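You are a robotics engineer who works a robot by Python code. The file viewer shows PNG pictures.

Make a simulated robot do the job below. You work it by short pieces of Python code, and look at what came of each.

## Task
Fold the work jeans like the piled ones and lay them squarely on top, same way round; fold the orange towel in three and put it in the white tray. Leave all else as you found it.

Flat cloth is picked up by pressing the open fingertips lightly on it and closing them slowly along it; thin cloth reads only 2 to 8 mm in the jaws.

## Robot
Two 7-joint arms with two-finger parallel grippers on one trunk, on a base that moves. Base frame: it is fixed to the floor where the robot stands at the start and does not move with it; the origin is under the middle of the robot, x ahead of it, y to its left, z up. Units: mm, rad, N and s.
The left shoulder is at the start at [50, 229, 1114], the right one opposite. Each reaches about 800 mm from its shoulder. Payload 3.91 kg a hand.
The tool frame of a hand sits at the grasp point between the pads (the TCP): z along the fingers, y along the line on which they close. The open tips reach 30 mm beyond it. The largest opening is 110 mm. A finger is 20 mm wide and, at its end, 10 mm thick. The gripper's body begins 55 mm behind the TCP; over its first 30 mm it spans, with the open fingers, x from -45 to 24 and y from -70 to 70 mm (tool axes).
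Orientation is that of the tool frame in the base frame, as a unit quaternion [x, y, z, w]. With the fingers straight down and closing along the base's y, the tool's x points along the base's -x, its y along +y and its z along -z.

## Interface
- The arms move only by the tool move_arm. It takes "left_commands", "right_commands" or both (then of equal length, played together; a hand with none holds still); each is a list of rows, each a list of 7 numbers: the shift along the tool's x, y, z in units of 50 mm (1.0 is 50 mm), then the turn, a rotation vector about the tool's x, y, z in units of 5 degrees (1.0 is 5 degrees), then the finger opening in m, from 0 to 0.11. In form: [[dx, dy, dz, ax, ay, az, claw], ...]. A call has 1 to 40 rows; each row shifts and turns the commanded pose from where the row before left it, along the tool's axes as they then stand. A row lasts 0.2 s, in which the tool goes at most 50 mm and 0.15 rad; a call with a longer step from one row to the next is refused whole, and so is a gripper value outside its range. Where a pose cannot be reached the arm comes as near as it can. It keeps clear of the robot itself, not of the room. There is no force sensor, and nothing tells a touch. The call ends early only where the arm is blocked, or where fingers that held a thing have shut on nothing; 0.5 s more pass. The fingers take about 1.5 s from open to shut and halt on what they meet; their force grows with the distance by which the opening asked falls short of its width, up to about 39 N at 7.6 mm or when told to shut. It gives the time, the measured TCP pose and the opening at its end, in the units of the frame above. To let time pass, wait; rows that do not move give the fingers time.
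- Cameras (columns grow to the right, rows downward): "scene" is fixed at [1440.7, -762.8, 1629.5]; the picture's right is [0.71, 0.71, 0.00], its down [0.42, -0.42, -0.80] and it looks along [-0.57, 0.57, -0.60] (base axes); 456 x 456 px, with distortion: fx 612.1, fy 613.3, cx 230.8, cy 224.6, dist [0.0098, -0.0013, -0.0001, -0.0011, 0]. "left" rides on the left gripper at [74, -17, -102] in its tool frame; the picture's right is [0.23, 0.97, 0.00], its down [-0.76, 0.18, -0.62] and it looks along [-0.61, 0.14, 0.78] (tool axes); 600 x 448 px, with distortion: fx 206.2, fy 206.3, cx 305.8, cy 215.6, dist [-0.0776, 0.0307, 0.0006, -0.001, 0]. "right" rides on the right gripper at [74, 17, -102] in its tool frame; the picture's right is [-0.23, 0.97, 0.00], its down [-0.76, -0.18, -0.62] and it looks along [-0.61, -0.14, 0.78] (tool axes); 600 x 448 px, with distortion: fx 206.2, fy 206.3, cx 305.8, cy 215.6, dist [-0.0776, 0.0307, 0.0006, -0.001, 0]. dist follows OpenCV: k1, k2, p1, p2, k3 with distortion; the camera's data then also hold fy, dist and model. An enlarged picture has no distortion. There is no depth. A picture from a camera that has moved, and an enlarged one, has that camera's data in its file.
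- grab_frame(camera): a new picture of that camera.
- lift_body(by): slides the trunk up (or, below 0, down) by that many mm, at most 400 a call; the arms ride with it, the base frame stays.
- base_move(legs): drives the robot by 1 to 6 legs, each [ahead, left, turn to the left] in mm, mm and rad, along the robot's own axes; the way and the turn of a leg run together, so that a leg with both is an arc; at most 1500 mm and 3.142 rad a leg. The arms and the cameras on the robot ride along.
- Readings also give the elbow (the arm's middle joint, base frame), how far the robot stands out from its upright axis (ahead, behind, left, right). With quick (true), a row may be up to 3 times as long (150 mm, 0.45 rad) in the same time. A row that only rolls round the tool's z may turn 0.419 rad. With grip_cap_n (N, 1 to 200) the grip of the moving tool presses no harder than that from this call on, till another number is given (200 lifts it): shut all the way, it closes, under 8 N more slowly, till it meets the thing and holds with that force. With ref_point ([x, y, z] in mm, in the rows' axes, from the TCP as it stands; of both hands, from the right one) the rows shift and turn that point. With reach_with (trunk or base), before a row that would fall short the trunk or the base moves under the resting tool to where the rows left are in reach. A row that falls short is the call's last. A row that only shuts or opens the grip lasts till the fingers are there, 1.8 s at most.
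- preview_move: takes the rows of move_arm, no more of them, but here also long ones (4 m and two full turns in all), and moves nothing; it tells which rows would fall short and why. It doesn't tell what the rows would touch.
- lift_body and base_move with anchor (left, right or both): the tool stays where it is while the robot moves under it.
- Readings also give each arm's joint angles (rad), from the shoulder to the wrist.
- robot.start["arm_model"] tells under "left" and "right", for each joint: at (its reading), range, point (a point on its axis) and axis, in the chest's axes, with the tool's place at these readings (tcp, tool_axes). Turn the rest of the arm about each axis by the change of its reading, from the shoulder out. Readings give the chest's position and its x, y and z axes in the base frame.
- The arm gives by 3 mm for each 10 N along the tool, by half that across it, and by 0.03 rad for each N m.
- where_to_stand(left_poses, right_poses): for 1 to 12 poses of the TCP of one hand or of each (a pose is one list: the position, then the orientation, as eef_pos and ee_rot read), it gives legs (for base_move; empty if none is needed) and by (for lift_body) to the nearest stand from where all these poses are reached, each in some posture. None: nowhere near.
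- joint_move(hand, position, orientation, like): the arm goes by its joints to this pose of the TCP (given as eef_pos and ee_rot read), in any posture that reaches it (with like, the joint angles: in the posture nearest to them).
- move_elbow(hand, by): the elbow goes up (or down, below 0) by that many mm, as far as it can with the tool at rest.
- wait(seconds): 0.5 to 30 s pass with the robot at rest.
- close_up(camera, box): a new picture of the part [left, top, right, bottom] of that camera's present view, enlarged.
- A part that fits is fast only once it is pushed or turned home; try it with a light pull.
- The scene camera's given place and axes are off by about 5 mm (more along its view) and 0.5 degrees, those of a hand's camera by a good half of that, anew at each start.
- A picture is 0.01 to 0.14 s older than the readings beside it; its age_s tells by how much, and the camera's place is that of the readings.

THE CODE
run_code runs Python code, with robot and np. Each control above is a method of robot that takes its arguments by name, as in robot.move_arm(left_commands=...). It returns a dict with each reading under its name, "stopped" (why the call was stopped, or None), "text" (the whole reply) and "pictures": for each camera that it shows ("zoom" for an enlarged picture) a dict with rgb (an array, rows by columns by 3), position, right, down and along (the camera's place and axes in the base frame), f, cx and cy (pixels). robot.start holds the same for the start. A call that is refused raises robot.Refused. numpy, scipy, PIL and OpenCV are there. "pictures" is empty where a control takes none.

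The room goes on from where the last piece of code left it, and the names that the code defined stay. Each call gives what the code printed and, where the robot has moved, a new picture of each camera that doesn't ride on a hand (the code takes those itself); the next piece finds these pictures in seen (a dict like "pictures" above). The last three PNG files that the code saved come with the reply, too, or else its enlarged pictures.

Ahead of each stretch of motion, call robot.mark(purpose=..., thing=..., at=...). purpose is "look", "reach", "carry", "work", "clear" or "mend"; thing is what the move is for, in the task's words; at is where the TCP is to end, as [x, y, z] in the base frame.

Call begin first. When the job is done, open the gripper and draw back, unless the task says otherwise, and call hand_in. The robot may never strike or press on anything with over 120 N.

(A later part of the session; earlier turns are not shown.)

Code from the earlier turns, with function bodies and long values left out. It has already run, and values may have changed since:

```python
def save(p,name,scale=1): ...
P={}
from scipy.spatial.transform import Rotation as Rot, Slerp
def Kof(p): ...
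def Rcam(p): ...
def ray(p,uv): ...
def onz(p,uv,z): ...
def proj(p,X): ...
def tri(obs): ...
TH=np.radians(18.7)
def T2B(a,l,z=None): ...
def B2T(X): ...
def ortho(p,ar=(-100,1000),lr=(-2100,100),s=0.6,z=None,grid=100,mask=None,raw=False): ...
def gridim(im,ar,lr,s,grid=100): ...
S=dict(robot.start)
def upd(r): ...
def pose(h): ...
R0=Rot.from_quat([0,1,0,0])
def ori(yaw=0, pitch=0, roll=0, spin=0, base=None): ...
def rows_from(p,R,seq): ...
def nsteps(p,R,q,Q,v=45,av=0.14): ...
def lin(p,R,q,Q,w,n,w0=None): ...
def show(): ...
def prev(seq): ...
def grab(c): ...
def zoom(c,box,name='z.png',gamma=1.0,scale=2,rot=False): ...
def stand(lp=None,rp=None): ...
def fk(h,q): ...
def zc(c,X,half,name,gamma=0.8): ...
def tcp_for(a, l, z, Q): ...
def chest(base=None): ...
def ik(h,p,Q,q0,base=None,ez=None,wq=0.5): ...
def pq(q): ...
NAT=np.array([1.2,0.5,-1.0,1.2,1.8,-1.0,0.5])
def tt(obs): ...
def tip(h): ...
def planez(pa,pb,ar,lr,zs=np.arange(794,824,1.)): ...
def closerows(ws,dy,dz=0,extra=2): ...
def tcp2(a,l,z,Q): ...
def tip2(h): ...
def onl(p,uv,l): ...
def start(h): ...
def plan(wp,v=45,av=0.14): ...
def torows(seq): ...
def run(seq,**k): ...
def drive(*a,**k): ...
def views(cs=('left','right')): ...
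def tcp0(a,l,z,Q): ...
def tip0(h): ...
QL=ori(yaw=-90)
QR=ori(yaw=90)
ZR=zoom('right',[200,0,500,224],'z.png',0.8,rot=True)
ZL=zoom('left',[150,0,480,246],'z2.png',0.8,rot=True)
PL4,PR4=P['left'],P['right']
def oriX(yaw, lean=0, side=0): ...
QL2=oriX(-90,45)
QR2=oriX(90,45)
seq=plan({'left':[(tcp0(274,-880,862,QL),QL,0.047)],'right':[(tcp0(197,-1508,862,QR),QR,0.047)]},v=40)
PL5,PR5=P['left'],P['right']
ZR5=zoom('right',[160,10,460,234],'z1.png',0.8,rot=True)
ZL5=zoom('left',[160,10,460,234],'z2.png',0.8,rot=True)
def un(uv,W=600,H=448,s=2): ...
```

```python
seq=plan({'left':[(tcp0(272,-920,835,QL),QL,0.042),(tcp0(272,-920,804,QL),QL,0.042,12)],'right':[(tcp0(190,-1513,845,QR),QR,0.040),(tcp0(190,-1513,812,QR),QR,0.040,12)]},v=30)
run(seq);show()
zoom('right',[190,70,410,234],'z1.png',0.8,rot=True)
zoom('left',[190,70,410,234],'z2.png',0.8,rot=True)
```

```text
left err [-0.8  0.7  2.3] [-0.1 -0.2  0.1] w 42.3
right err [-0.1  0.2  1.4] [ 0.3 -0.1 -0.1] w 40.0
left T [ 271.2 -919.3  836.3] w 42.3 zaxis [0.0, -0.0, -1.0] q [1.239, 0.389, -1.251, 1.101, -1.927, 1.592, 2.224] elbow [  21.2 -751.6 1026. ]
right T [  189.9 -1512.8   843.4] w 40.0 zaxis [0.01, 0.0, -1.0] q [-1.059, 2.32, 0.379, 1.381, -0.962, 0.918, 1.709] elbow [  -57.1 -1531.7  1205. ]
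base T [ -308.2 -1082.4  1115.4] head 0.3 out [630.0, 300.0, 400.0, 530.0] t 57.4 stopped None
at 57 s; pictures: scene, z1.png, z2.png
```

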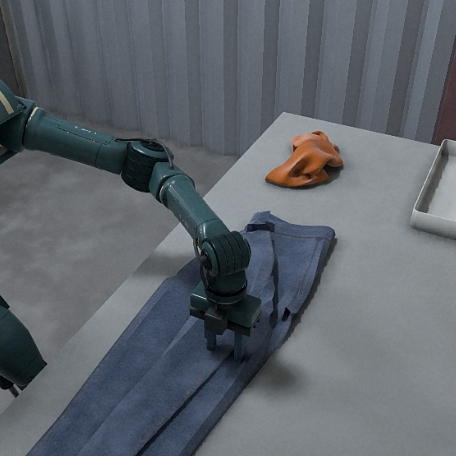

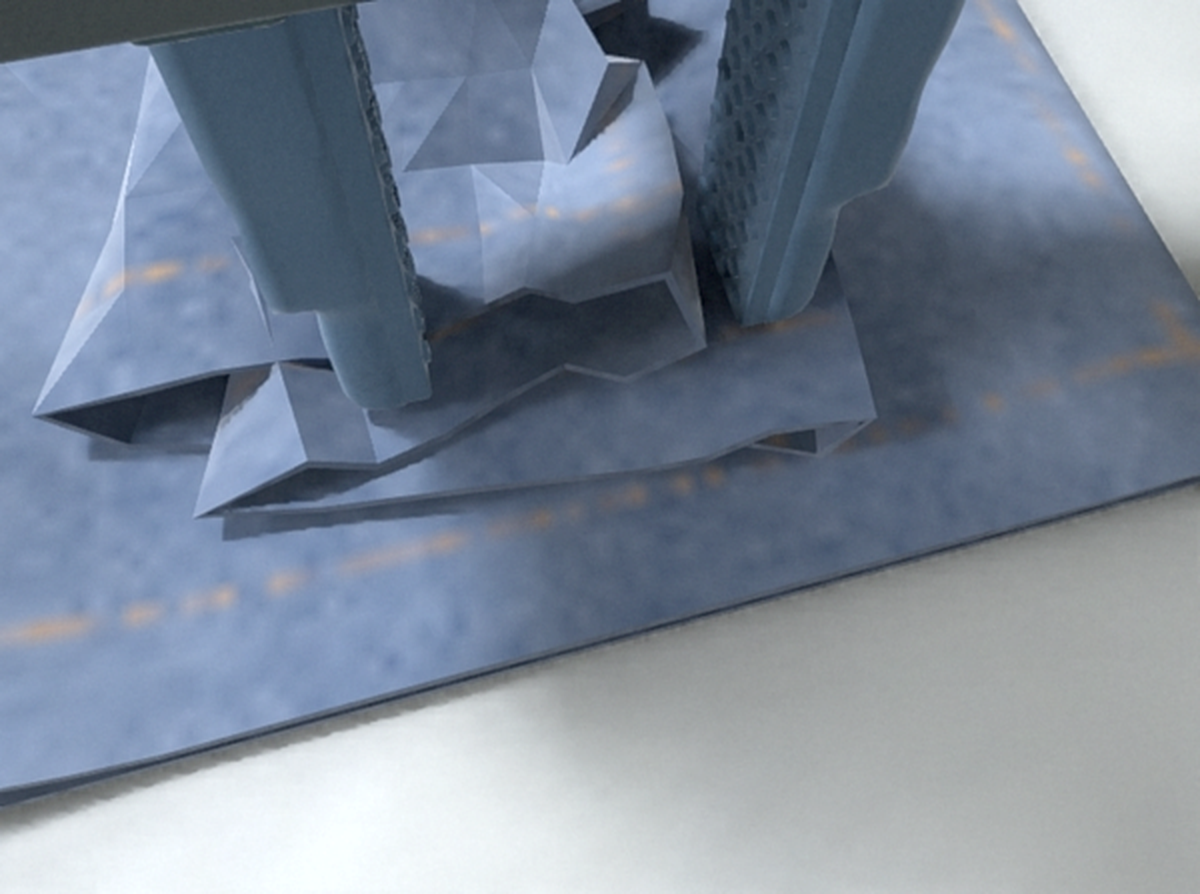

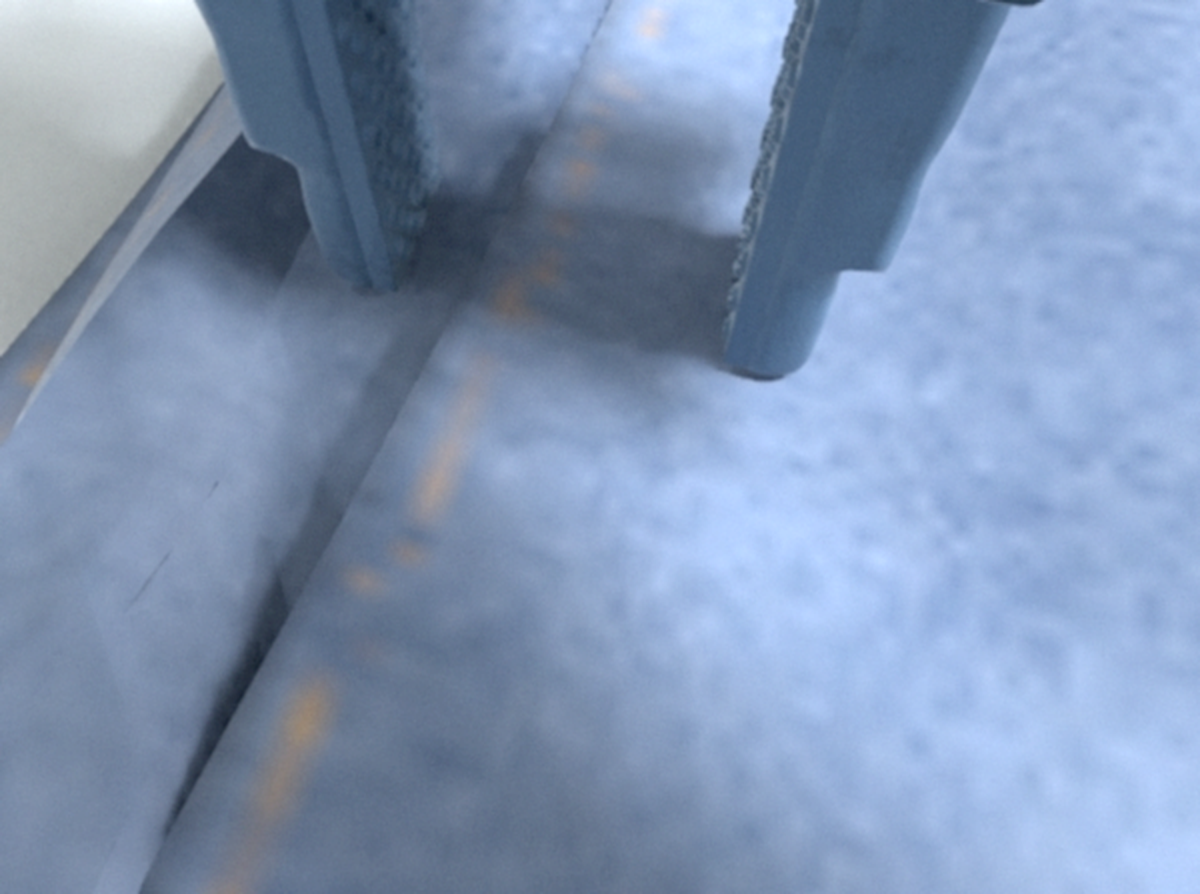

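```python
def pinch(spec,n=5,extra=2,wend=0.0):
    # spec: hand -> (shift in table axes (a,l,z), opening now)
    seq={}
    for h,(d,w0) in spec.items():
        p,Q=start(h);dv=T2B(d[0],d[1],d[2])-T2B(0,0,0)
        seq[h]=lin(p,Q,p+dv,Q,wend,n,w0)+[(p+dv,Q,wend)]*extra
    return run(seq)
pinch({'left':((-12,0,2.5),0.042),'right':((8,0,0.5),0.040)})
zoom('right',[190,70,410,234],'z1.png',0.8,rot=True)
zoom('left',[190,70,410,234],'z2.png',0.8,rot=True)
```

```text
left err [-1.2  1.1  0.6] [-0.1 -0.3  0.1] w 2.3
right err [-0.   0.4  0.4] [ 0.3 -0.1 -0.3] w 2.9
at 60 s; pictures: scene, z1.png, z2.png
```

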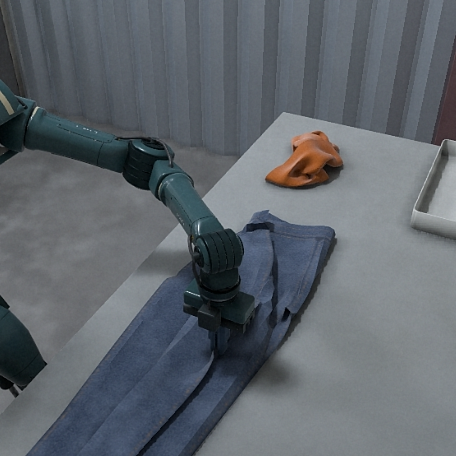

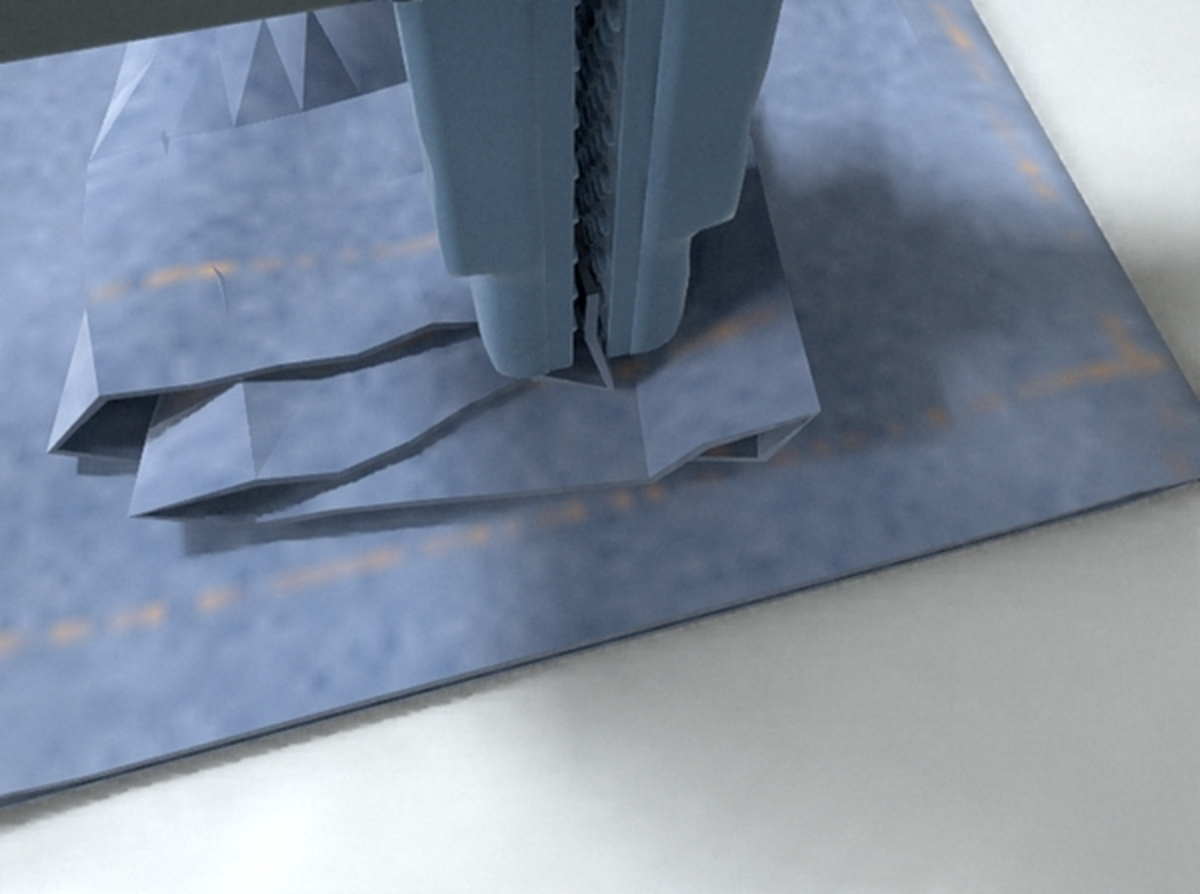

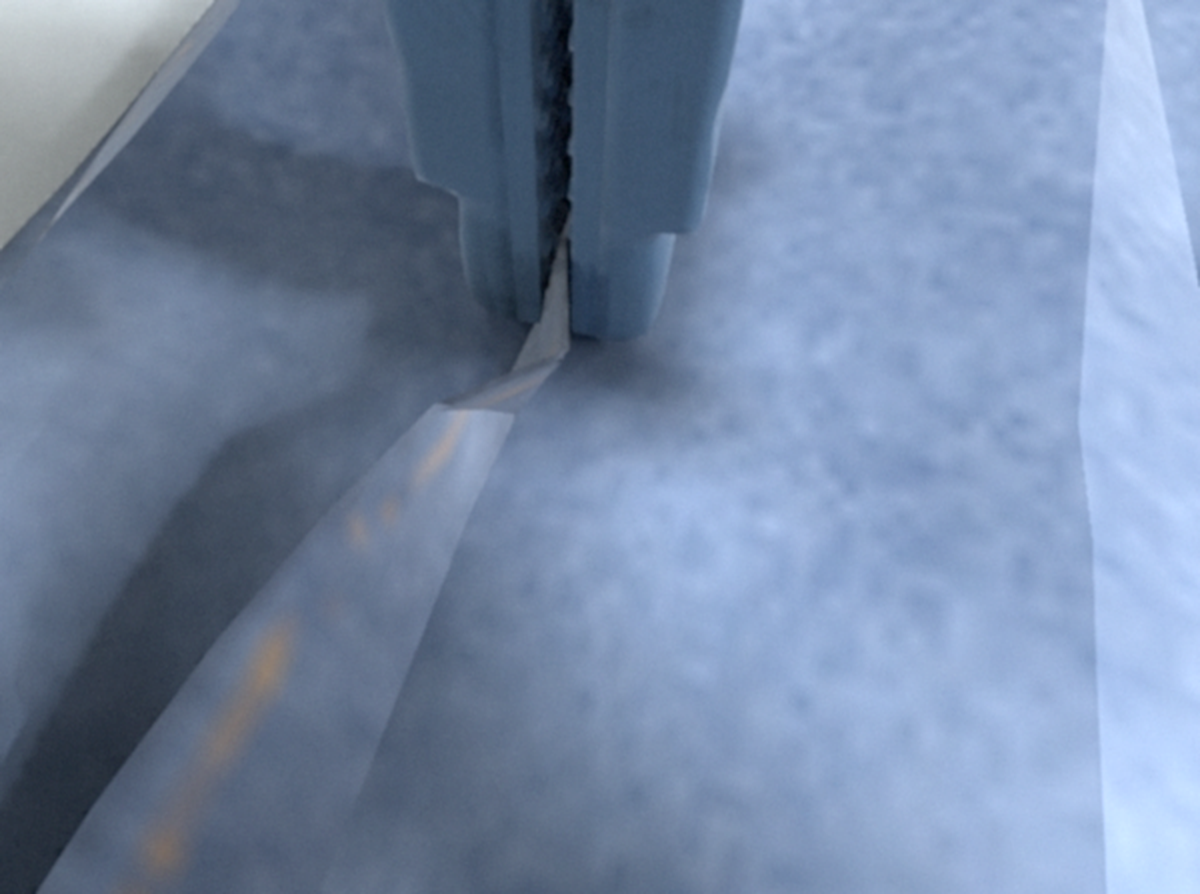

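```python
robot.mark(purpose='work',thing='work jeans, lay the upper leg edge on the lower',at=tcp0(100,-918,815,QL).tolist())
seq=plan({'left':[(tcp0(245,-920,860,QL),QL,0),(tcp0(205,-920,905,QL),QL,0)],'right':[(tcp0(215,-1522,890,QR),QR,0),(tcp0(262,-1530,972,QR),QR,0)]},v=25)
run(seq)
zoom('scene',[20,130,346,456],'z1.png',0.8,scale=2.5)
views()
```

```text
left err [-0.7  0.8  0.2] [ 0.  -0.2  0.1] w 2.3
right err [ 0.2  0.2 -0.2] [ 0.3 -0.2 -0. ] w 2.9
at 63 s; pictures: scene, z1.png, left.png, right.png
```

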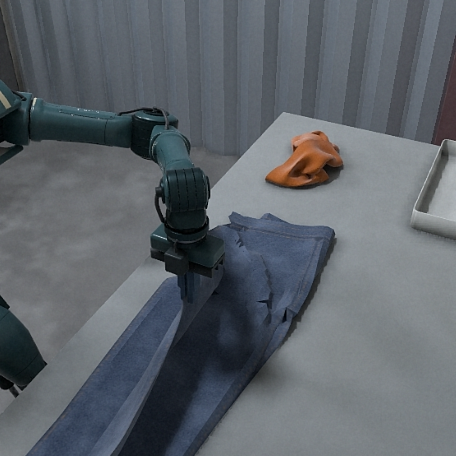

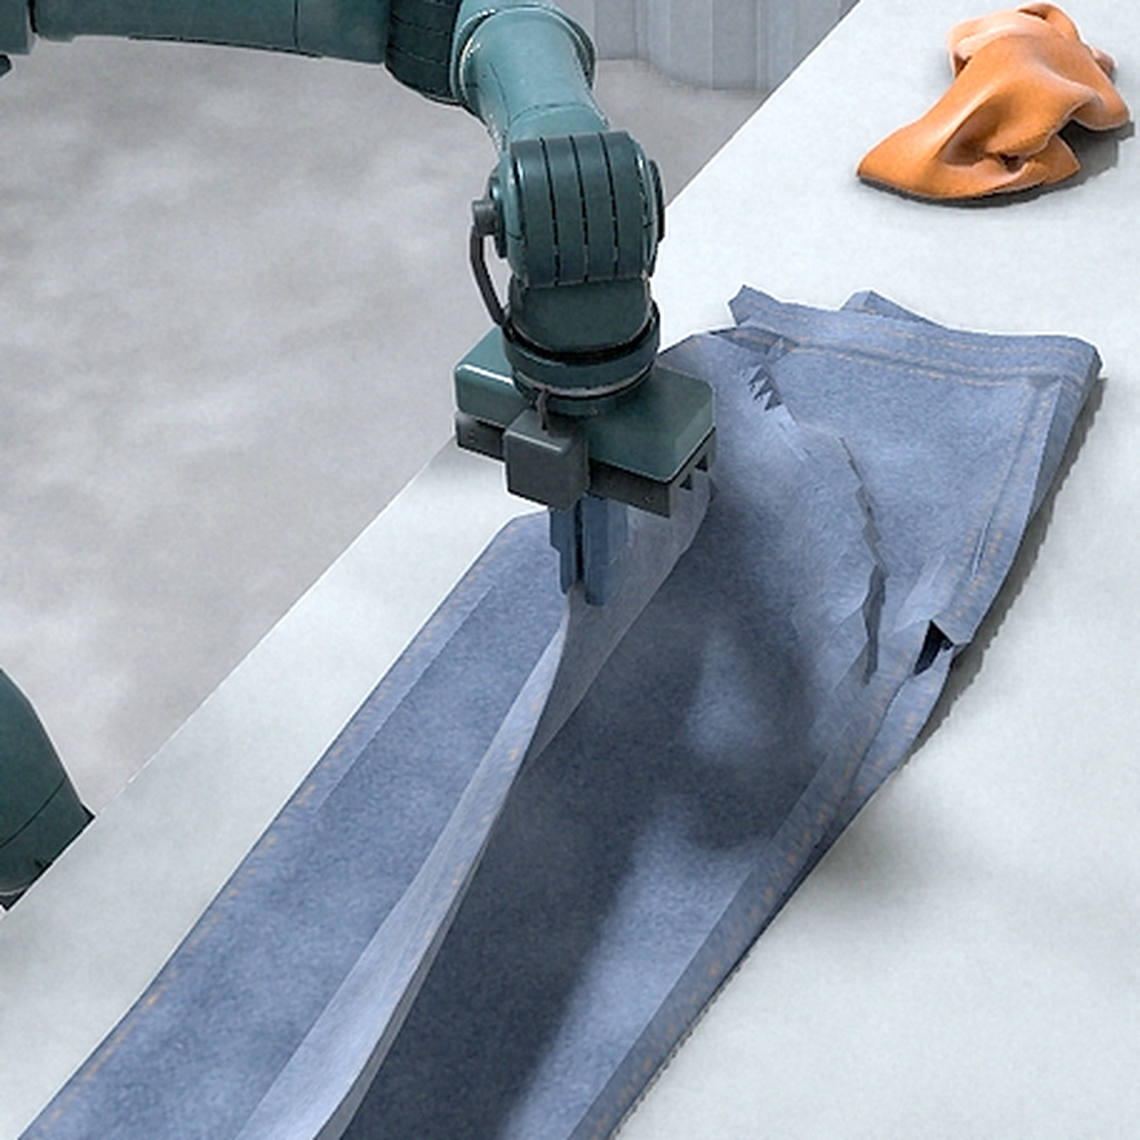

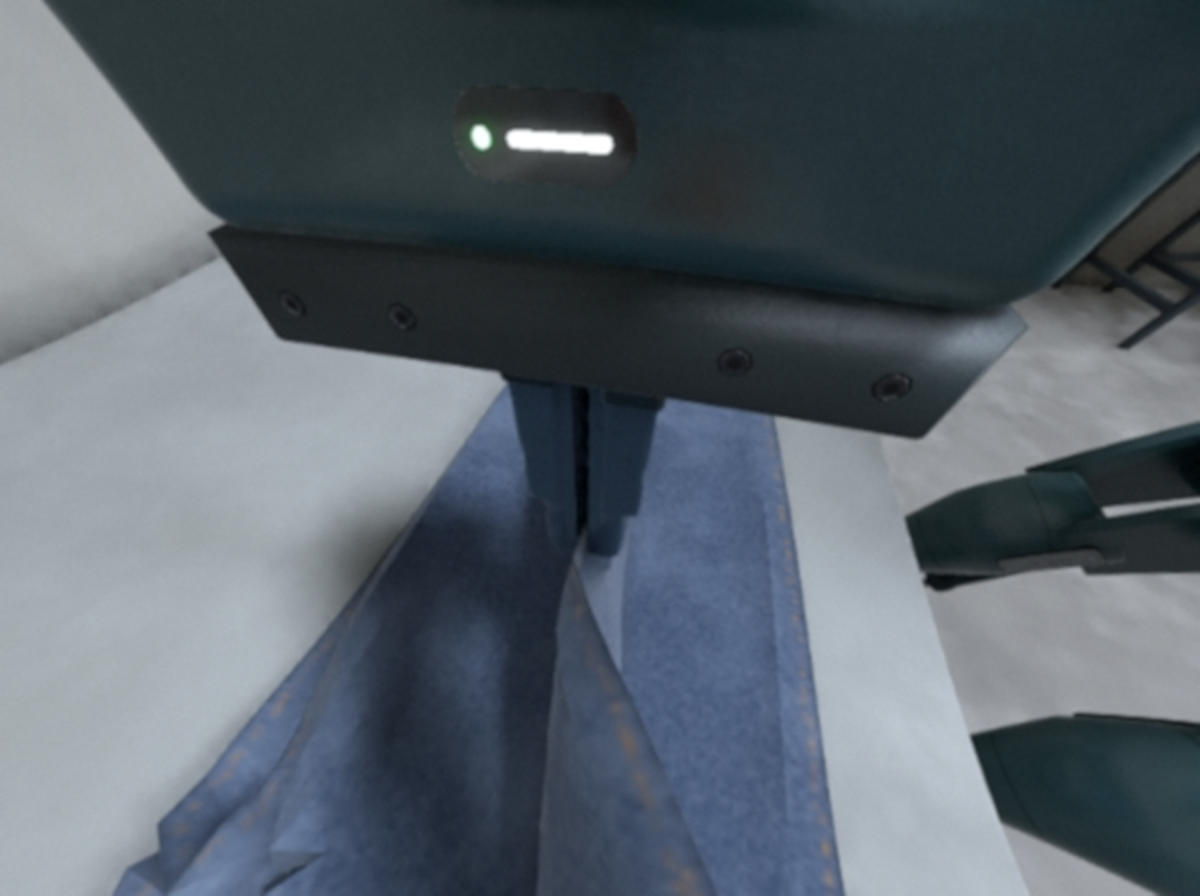

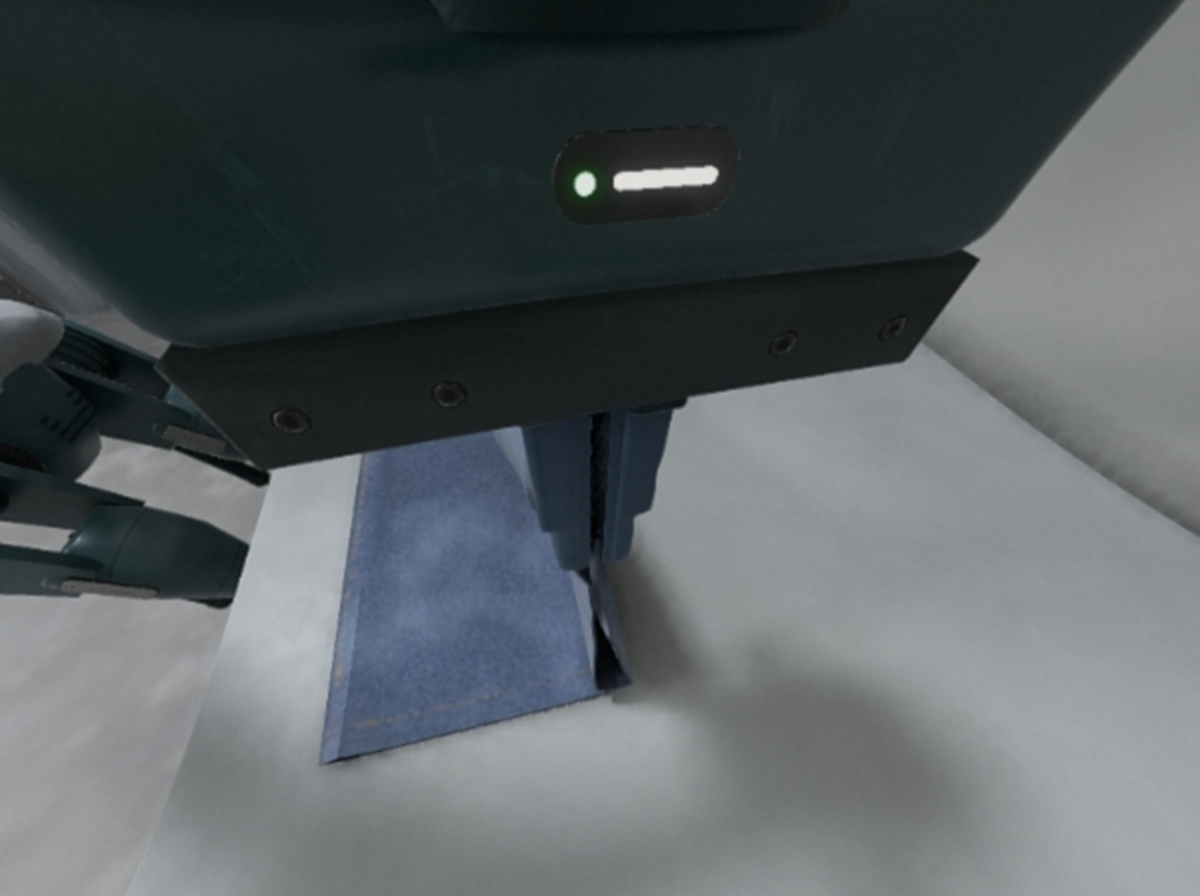

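```python
QLm=oriX(-90,15);QRm=oriX(90,15);QL2=oriX(-90,30);QR2=oriX(90,35)
seq=plan({'left':[(tcp0(160,-920,875,QLm),QLm,0),(tcp0(106,-920,816,QL2),QL2,0)],'right':[(tcp0(190,-1536,915,QRm),QRm,0),(tcp0(112,-1539,816,QR2),QR2,0)]},v=25)
r=prev(seq)
if 'every row' in r['text']:
    run(seq);show()
    zoom('scene',[20,130,346,456],'z1.png',0.8,scale=2.5)
    views()
```

```text
every row is in reach
left err [-0.5  0.   0.9] [ 0.2 -0.2  0.1] w 2.3
right err [1.2 1.  0.3] [-0.1 -0.   0.3] w 2.9
left T [  90.5 -920.   842.9] w 2.3 zaxis [0.5, -0.0, -0.87] q [1.023, 0.871, -1.412, 2.307, -2.52, 1.508, 2.969] elbow [ -75.1 -627.  1006.2]
right T [   96.  -1538.    840.9] w 2.9 zaxis [0.57, 0.0, -0.82] q [-0.023, 1.831, -0.604, 2.04, -2.229, 0.396, 2.501] elbow [ -235.4 -1612.5  1184. ]
base T [ -308.2 -1082.3  1115.6] head 0.3 out [430.0, 300.0, 520.0, 600.0] t 65.4 stopped None
at 65 s; pictures: scene, z1.png, left.png, right.png
```

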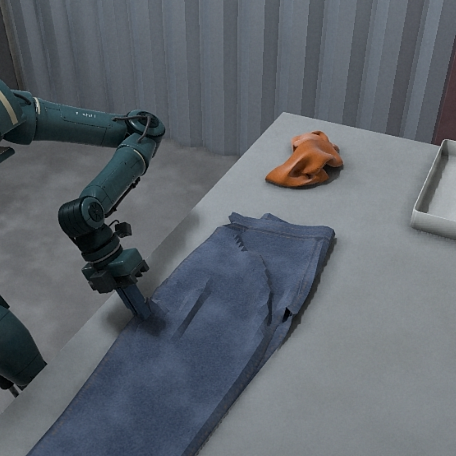

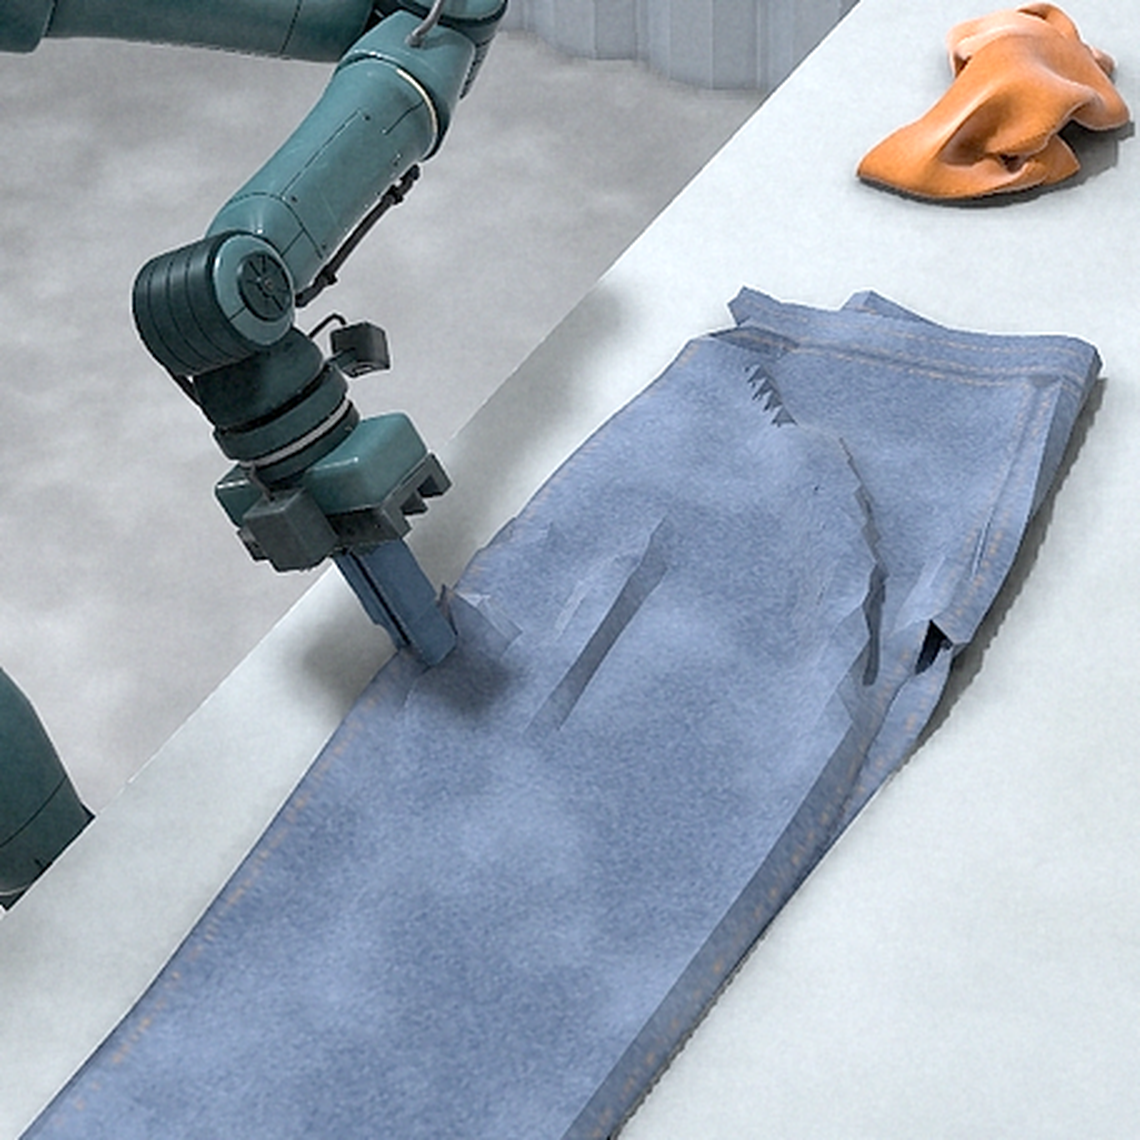

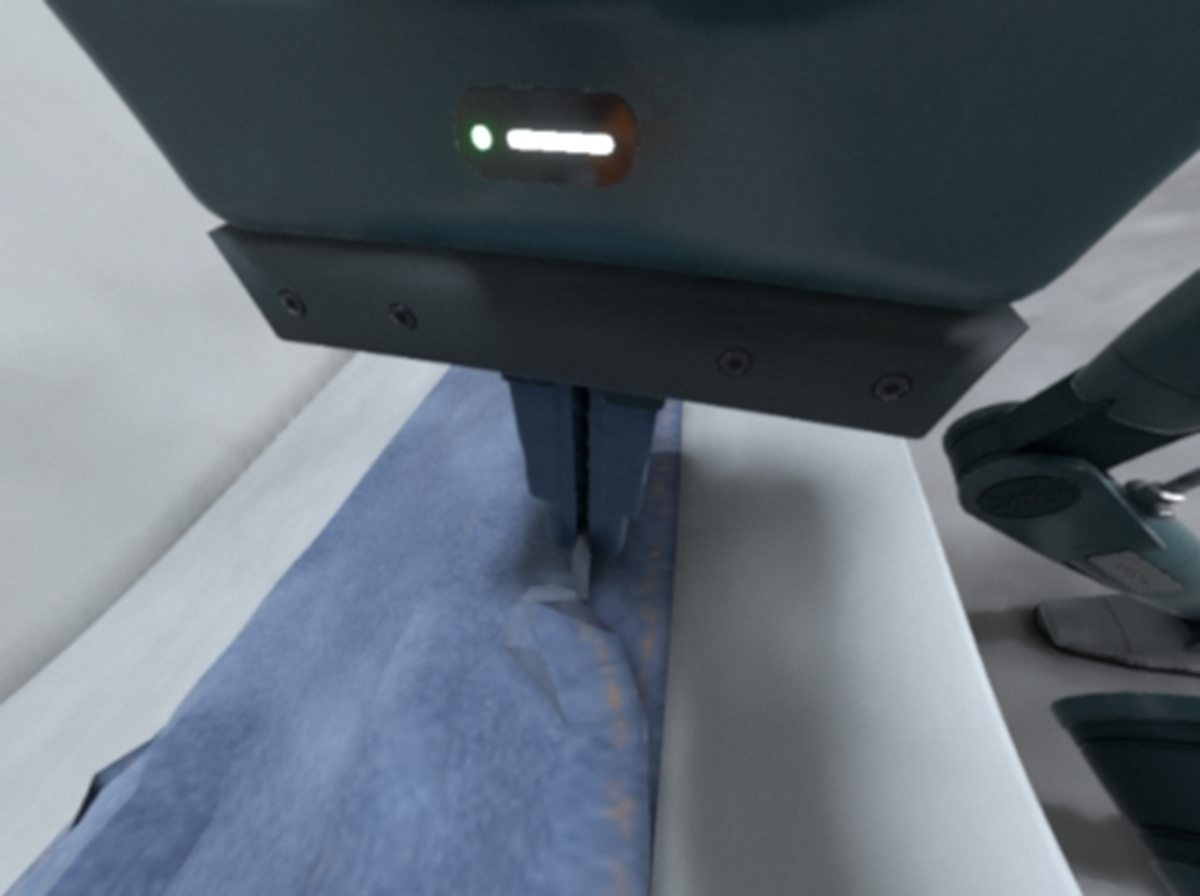

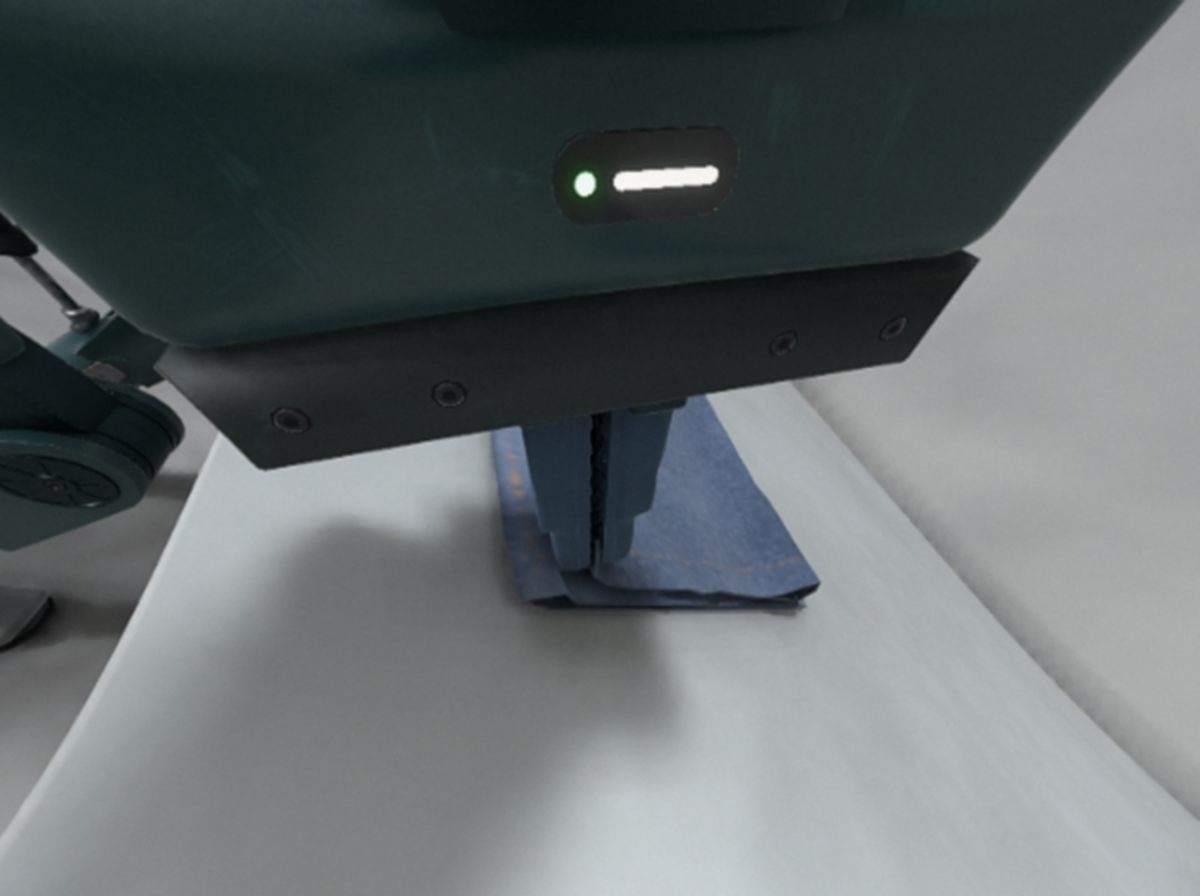

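```python
robot.mark(purpose='clear',thing='work jeans',at=tcp0(170,-1560,960,QR).tolist())
seq=plan({'left':[(tcp0(97,-920,822,QL2),QL2,0.026,3),(tcp0(85,-915,860,QL2),QL2,0.03,25),(tcp0(170,-570,950,QL),QL,0.042)],
'right':[(tcp0(103,-1539,822,QR2),QR2,0.026,3),(tcp0(90,-1539,860,QR2),QR2,0.03,25),(tcp0(185,-1540,950,QR),QR,0.07)]},v=45)
r=prev(seq)
if 'every row' in r['text']:
    run(seq);show()
    ortho(grab('scene'),ar=(0,450),lr=(-1250,-400),s=1.5,z=806).save('o0.png')
    ZL=zoom('left',[150,0,480,246],'z2.png',0.8,rot=True)
    ZR=zoom('right',[150,0,480,246],'z1.png',0.8,rot=True)
```

```text
every row is in reach
left err [-1.3  0.1  0.2] [ 0.1 -0.1 -0.1] w 42.3
right err [ 0.9  1.  -0.5] [ 0.2  0.  -0. ] w 69.9
left T [ 168.7 -569.9  980.2] w 42.3 zaxis [-0.0, -0.0, -1.0] q [1.421, 1.176, -1.164, 1.267, -1.707, 1.81, 1.63] elbow [-124.1 -572.4 1102.1]
right T [  185.9 -1539.    979.5] w 69.9 zaxis [0.0, -0.0, -1.0] q [-0.695, 2.367, 0.199, 1.358, -0.789, 1.164, 1.564] elbow [  -95.8 -1523.8  1275.2]
base T [ -308.2 -1082.3  1114.9] head 0.3 out [540.0, 300.0, 610.0, 560.0] t 69.2 stopped None
at 69 s; pictures: scene, o0.png, z2.png, z1.png
```

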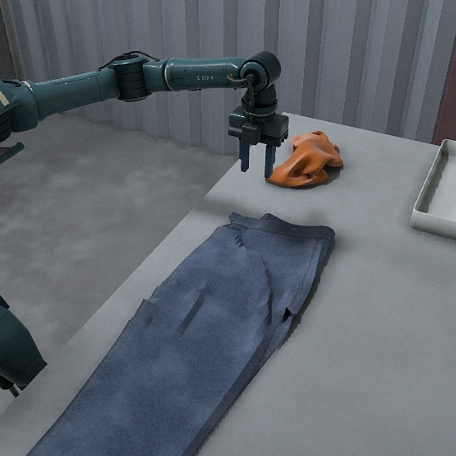

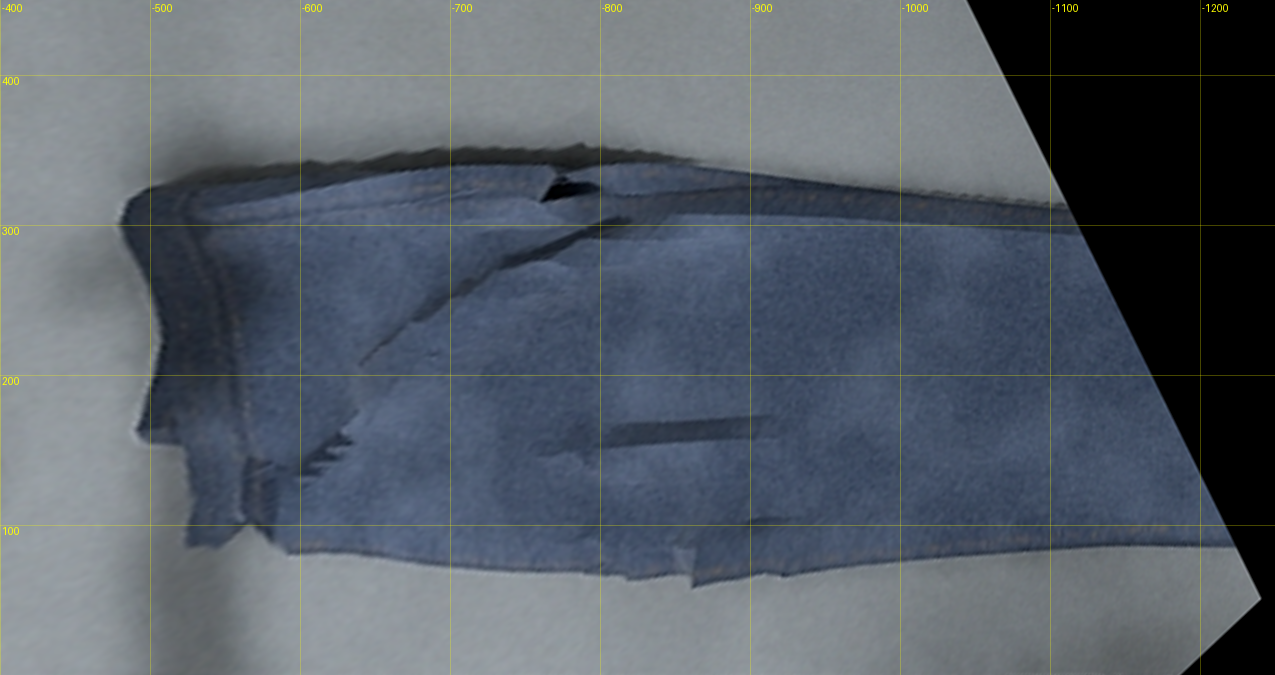

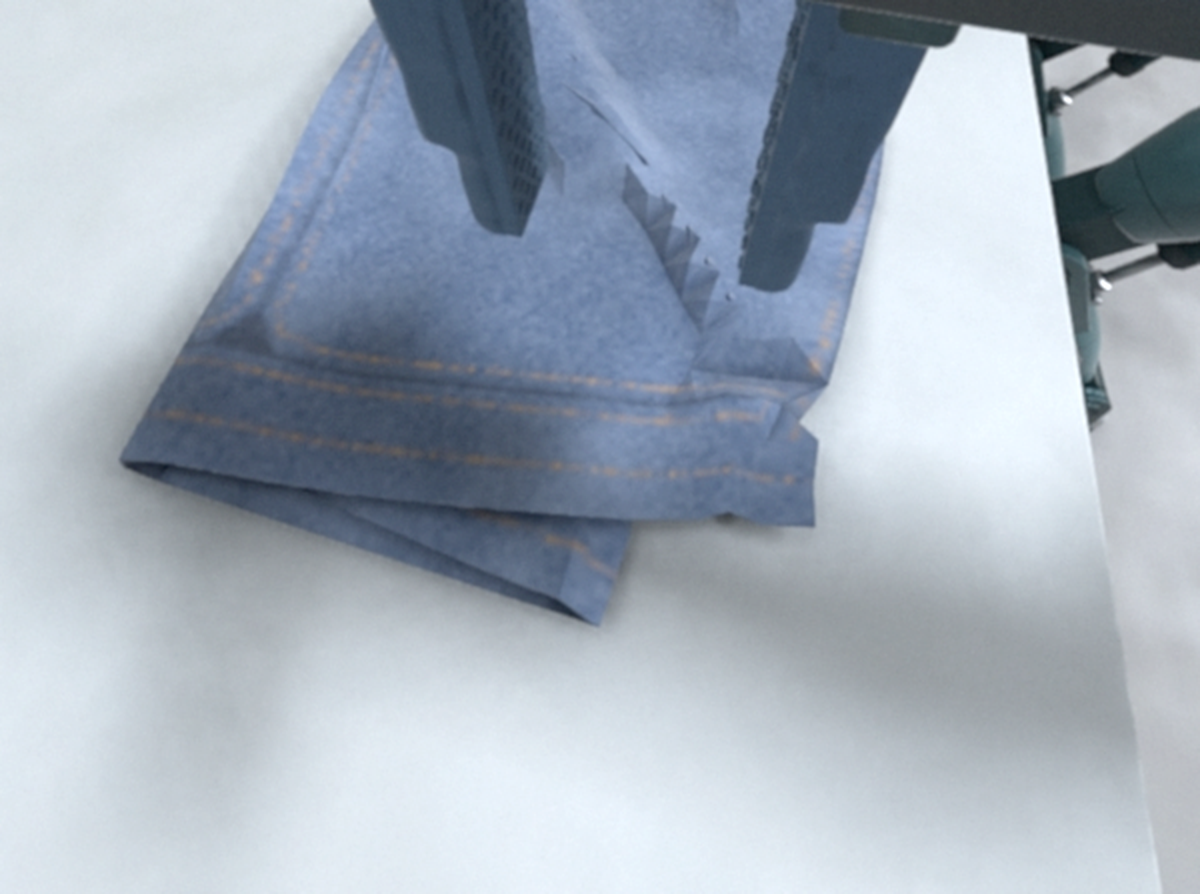

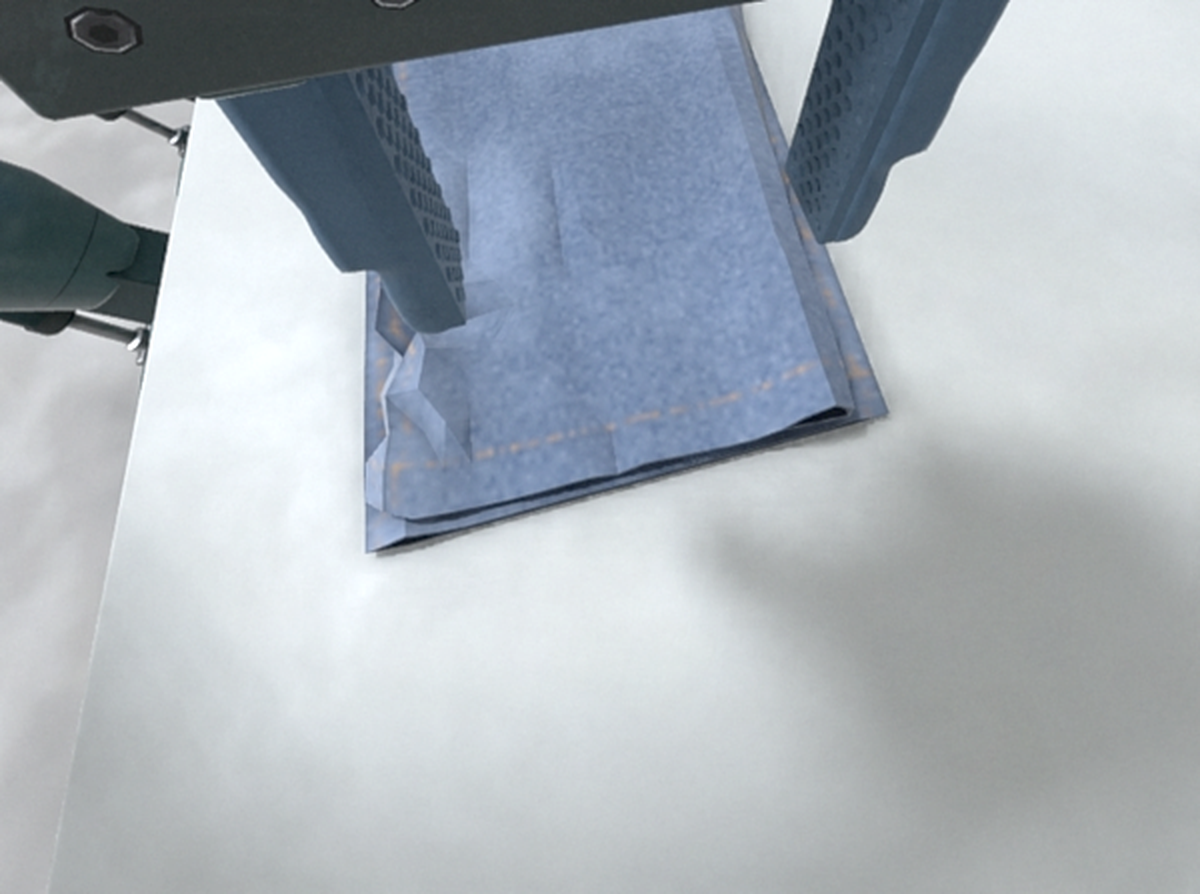

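```python
ortho(ZL,ar=(30,380),lr=(-750,-450),s=3,z=804,grid=50).save('o1.png')
ortho(ZR,ar=(30,380),lr=(-1620,-1320),s=3,z=806,grid=50).save('o2.png')
PL6,PR6=grab('left'),grab('right');ZL6,ZR6=ZL,ZR
```

```text
at 69 s; pictures: o1.png, o2.png
```

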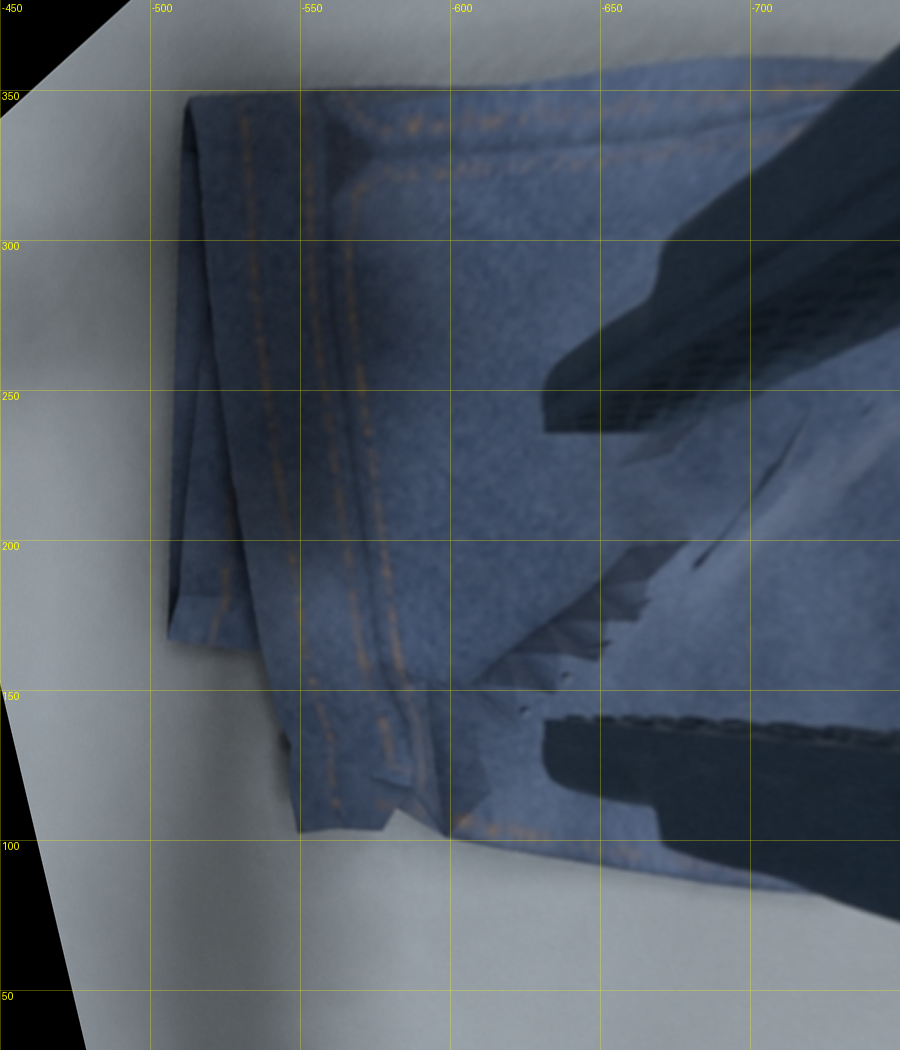

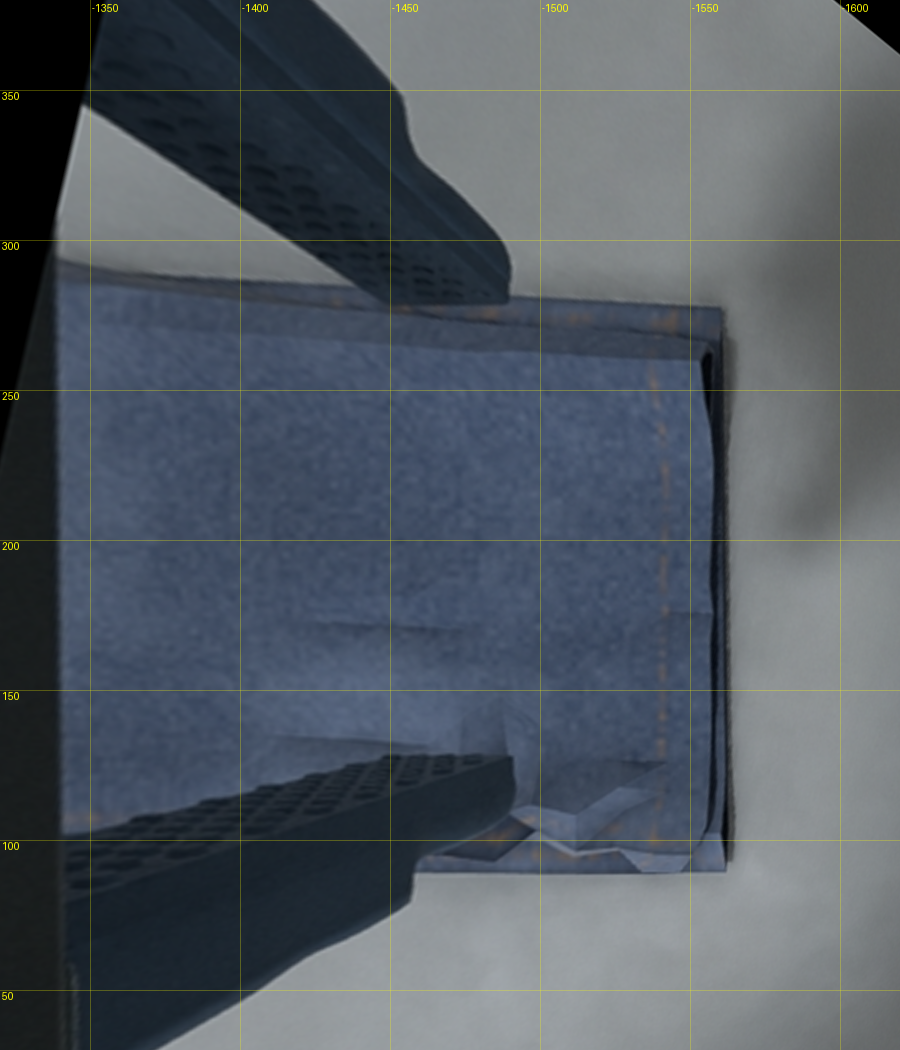

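```python
robot.mark(purpose='mend',thing='work jeans, upper waist corner',at=tcp0(113,-564,798,QL).tolist())
seq=plan({'left':[(tcp0(113,-564,840,QL),QL,0.042),(tcp0(113,-564,797,QL),QL,0.042,14)]},v=40)
run(seq)
zoom('left',[190,70,410,234],'z1.png',0.8,rot=True)
pinch({'left':((12,0,0),0.042)})
zoom('left',[190,70,410,234],'z2.png',0.8,rot=True)
if S['left_width']>1.5:
    run(plan({'left':[(tcp0(160,-545,880,QL),QL,0),(tcp0(262,-535,965,QL),QL,0)]},v=30))
    zoom('scene',[80,130,386,436],'z3.png',0.8,scale=2.5)
```

```text
left err [-1.   0.3  4.8] [-0.6  0.1 -0. ] w 42.3
left err [-1.2  0.5  5.2] [-0.4  0.  -0.3] w 3.2
left err [-1.9  0.1  1.1] [-0.1  0.2  0.1] w 2.9
at 76 s; pictures: scene, z1.png, z2.png, z3.png
```

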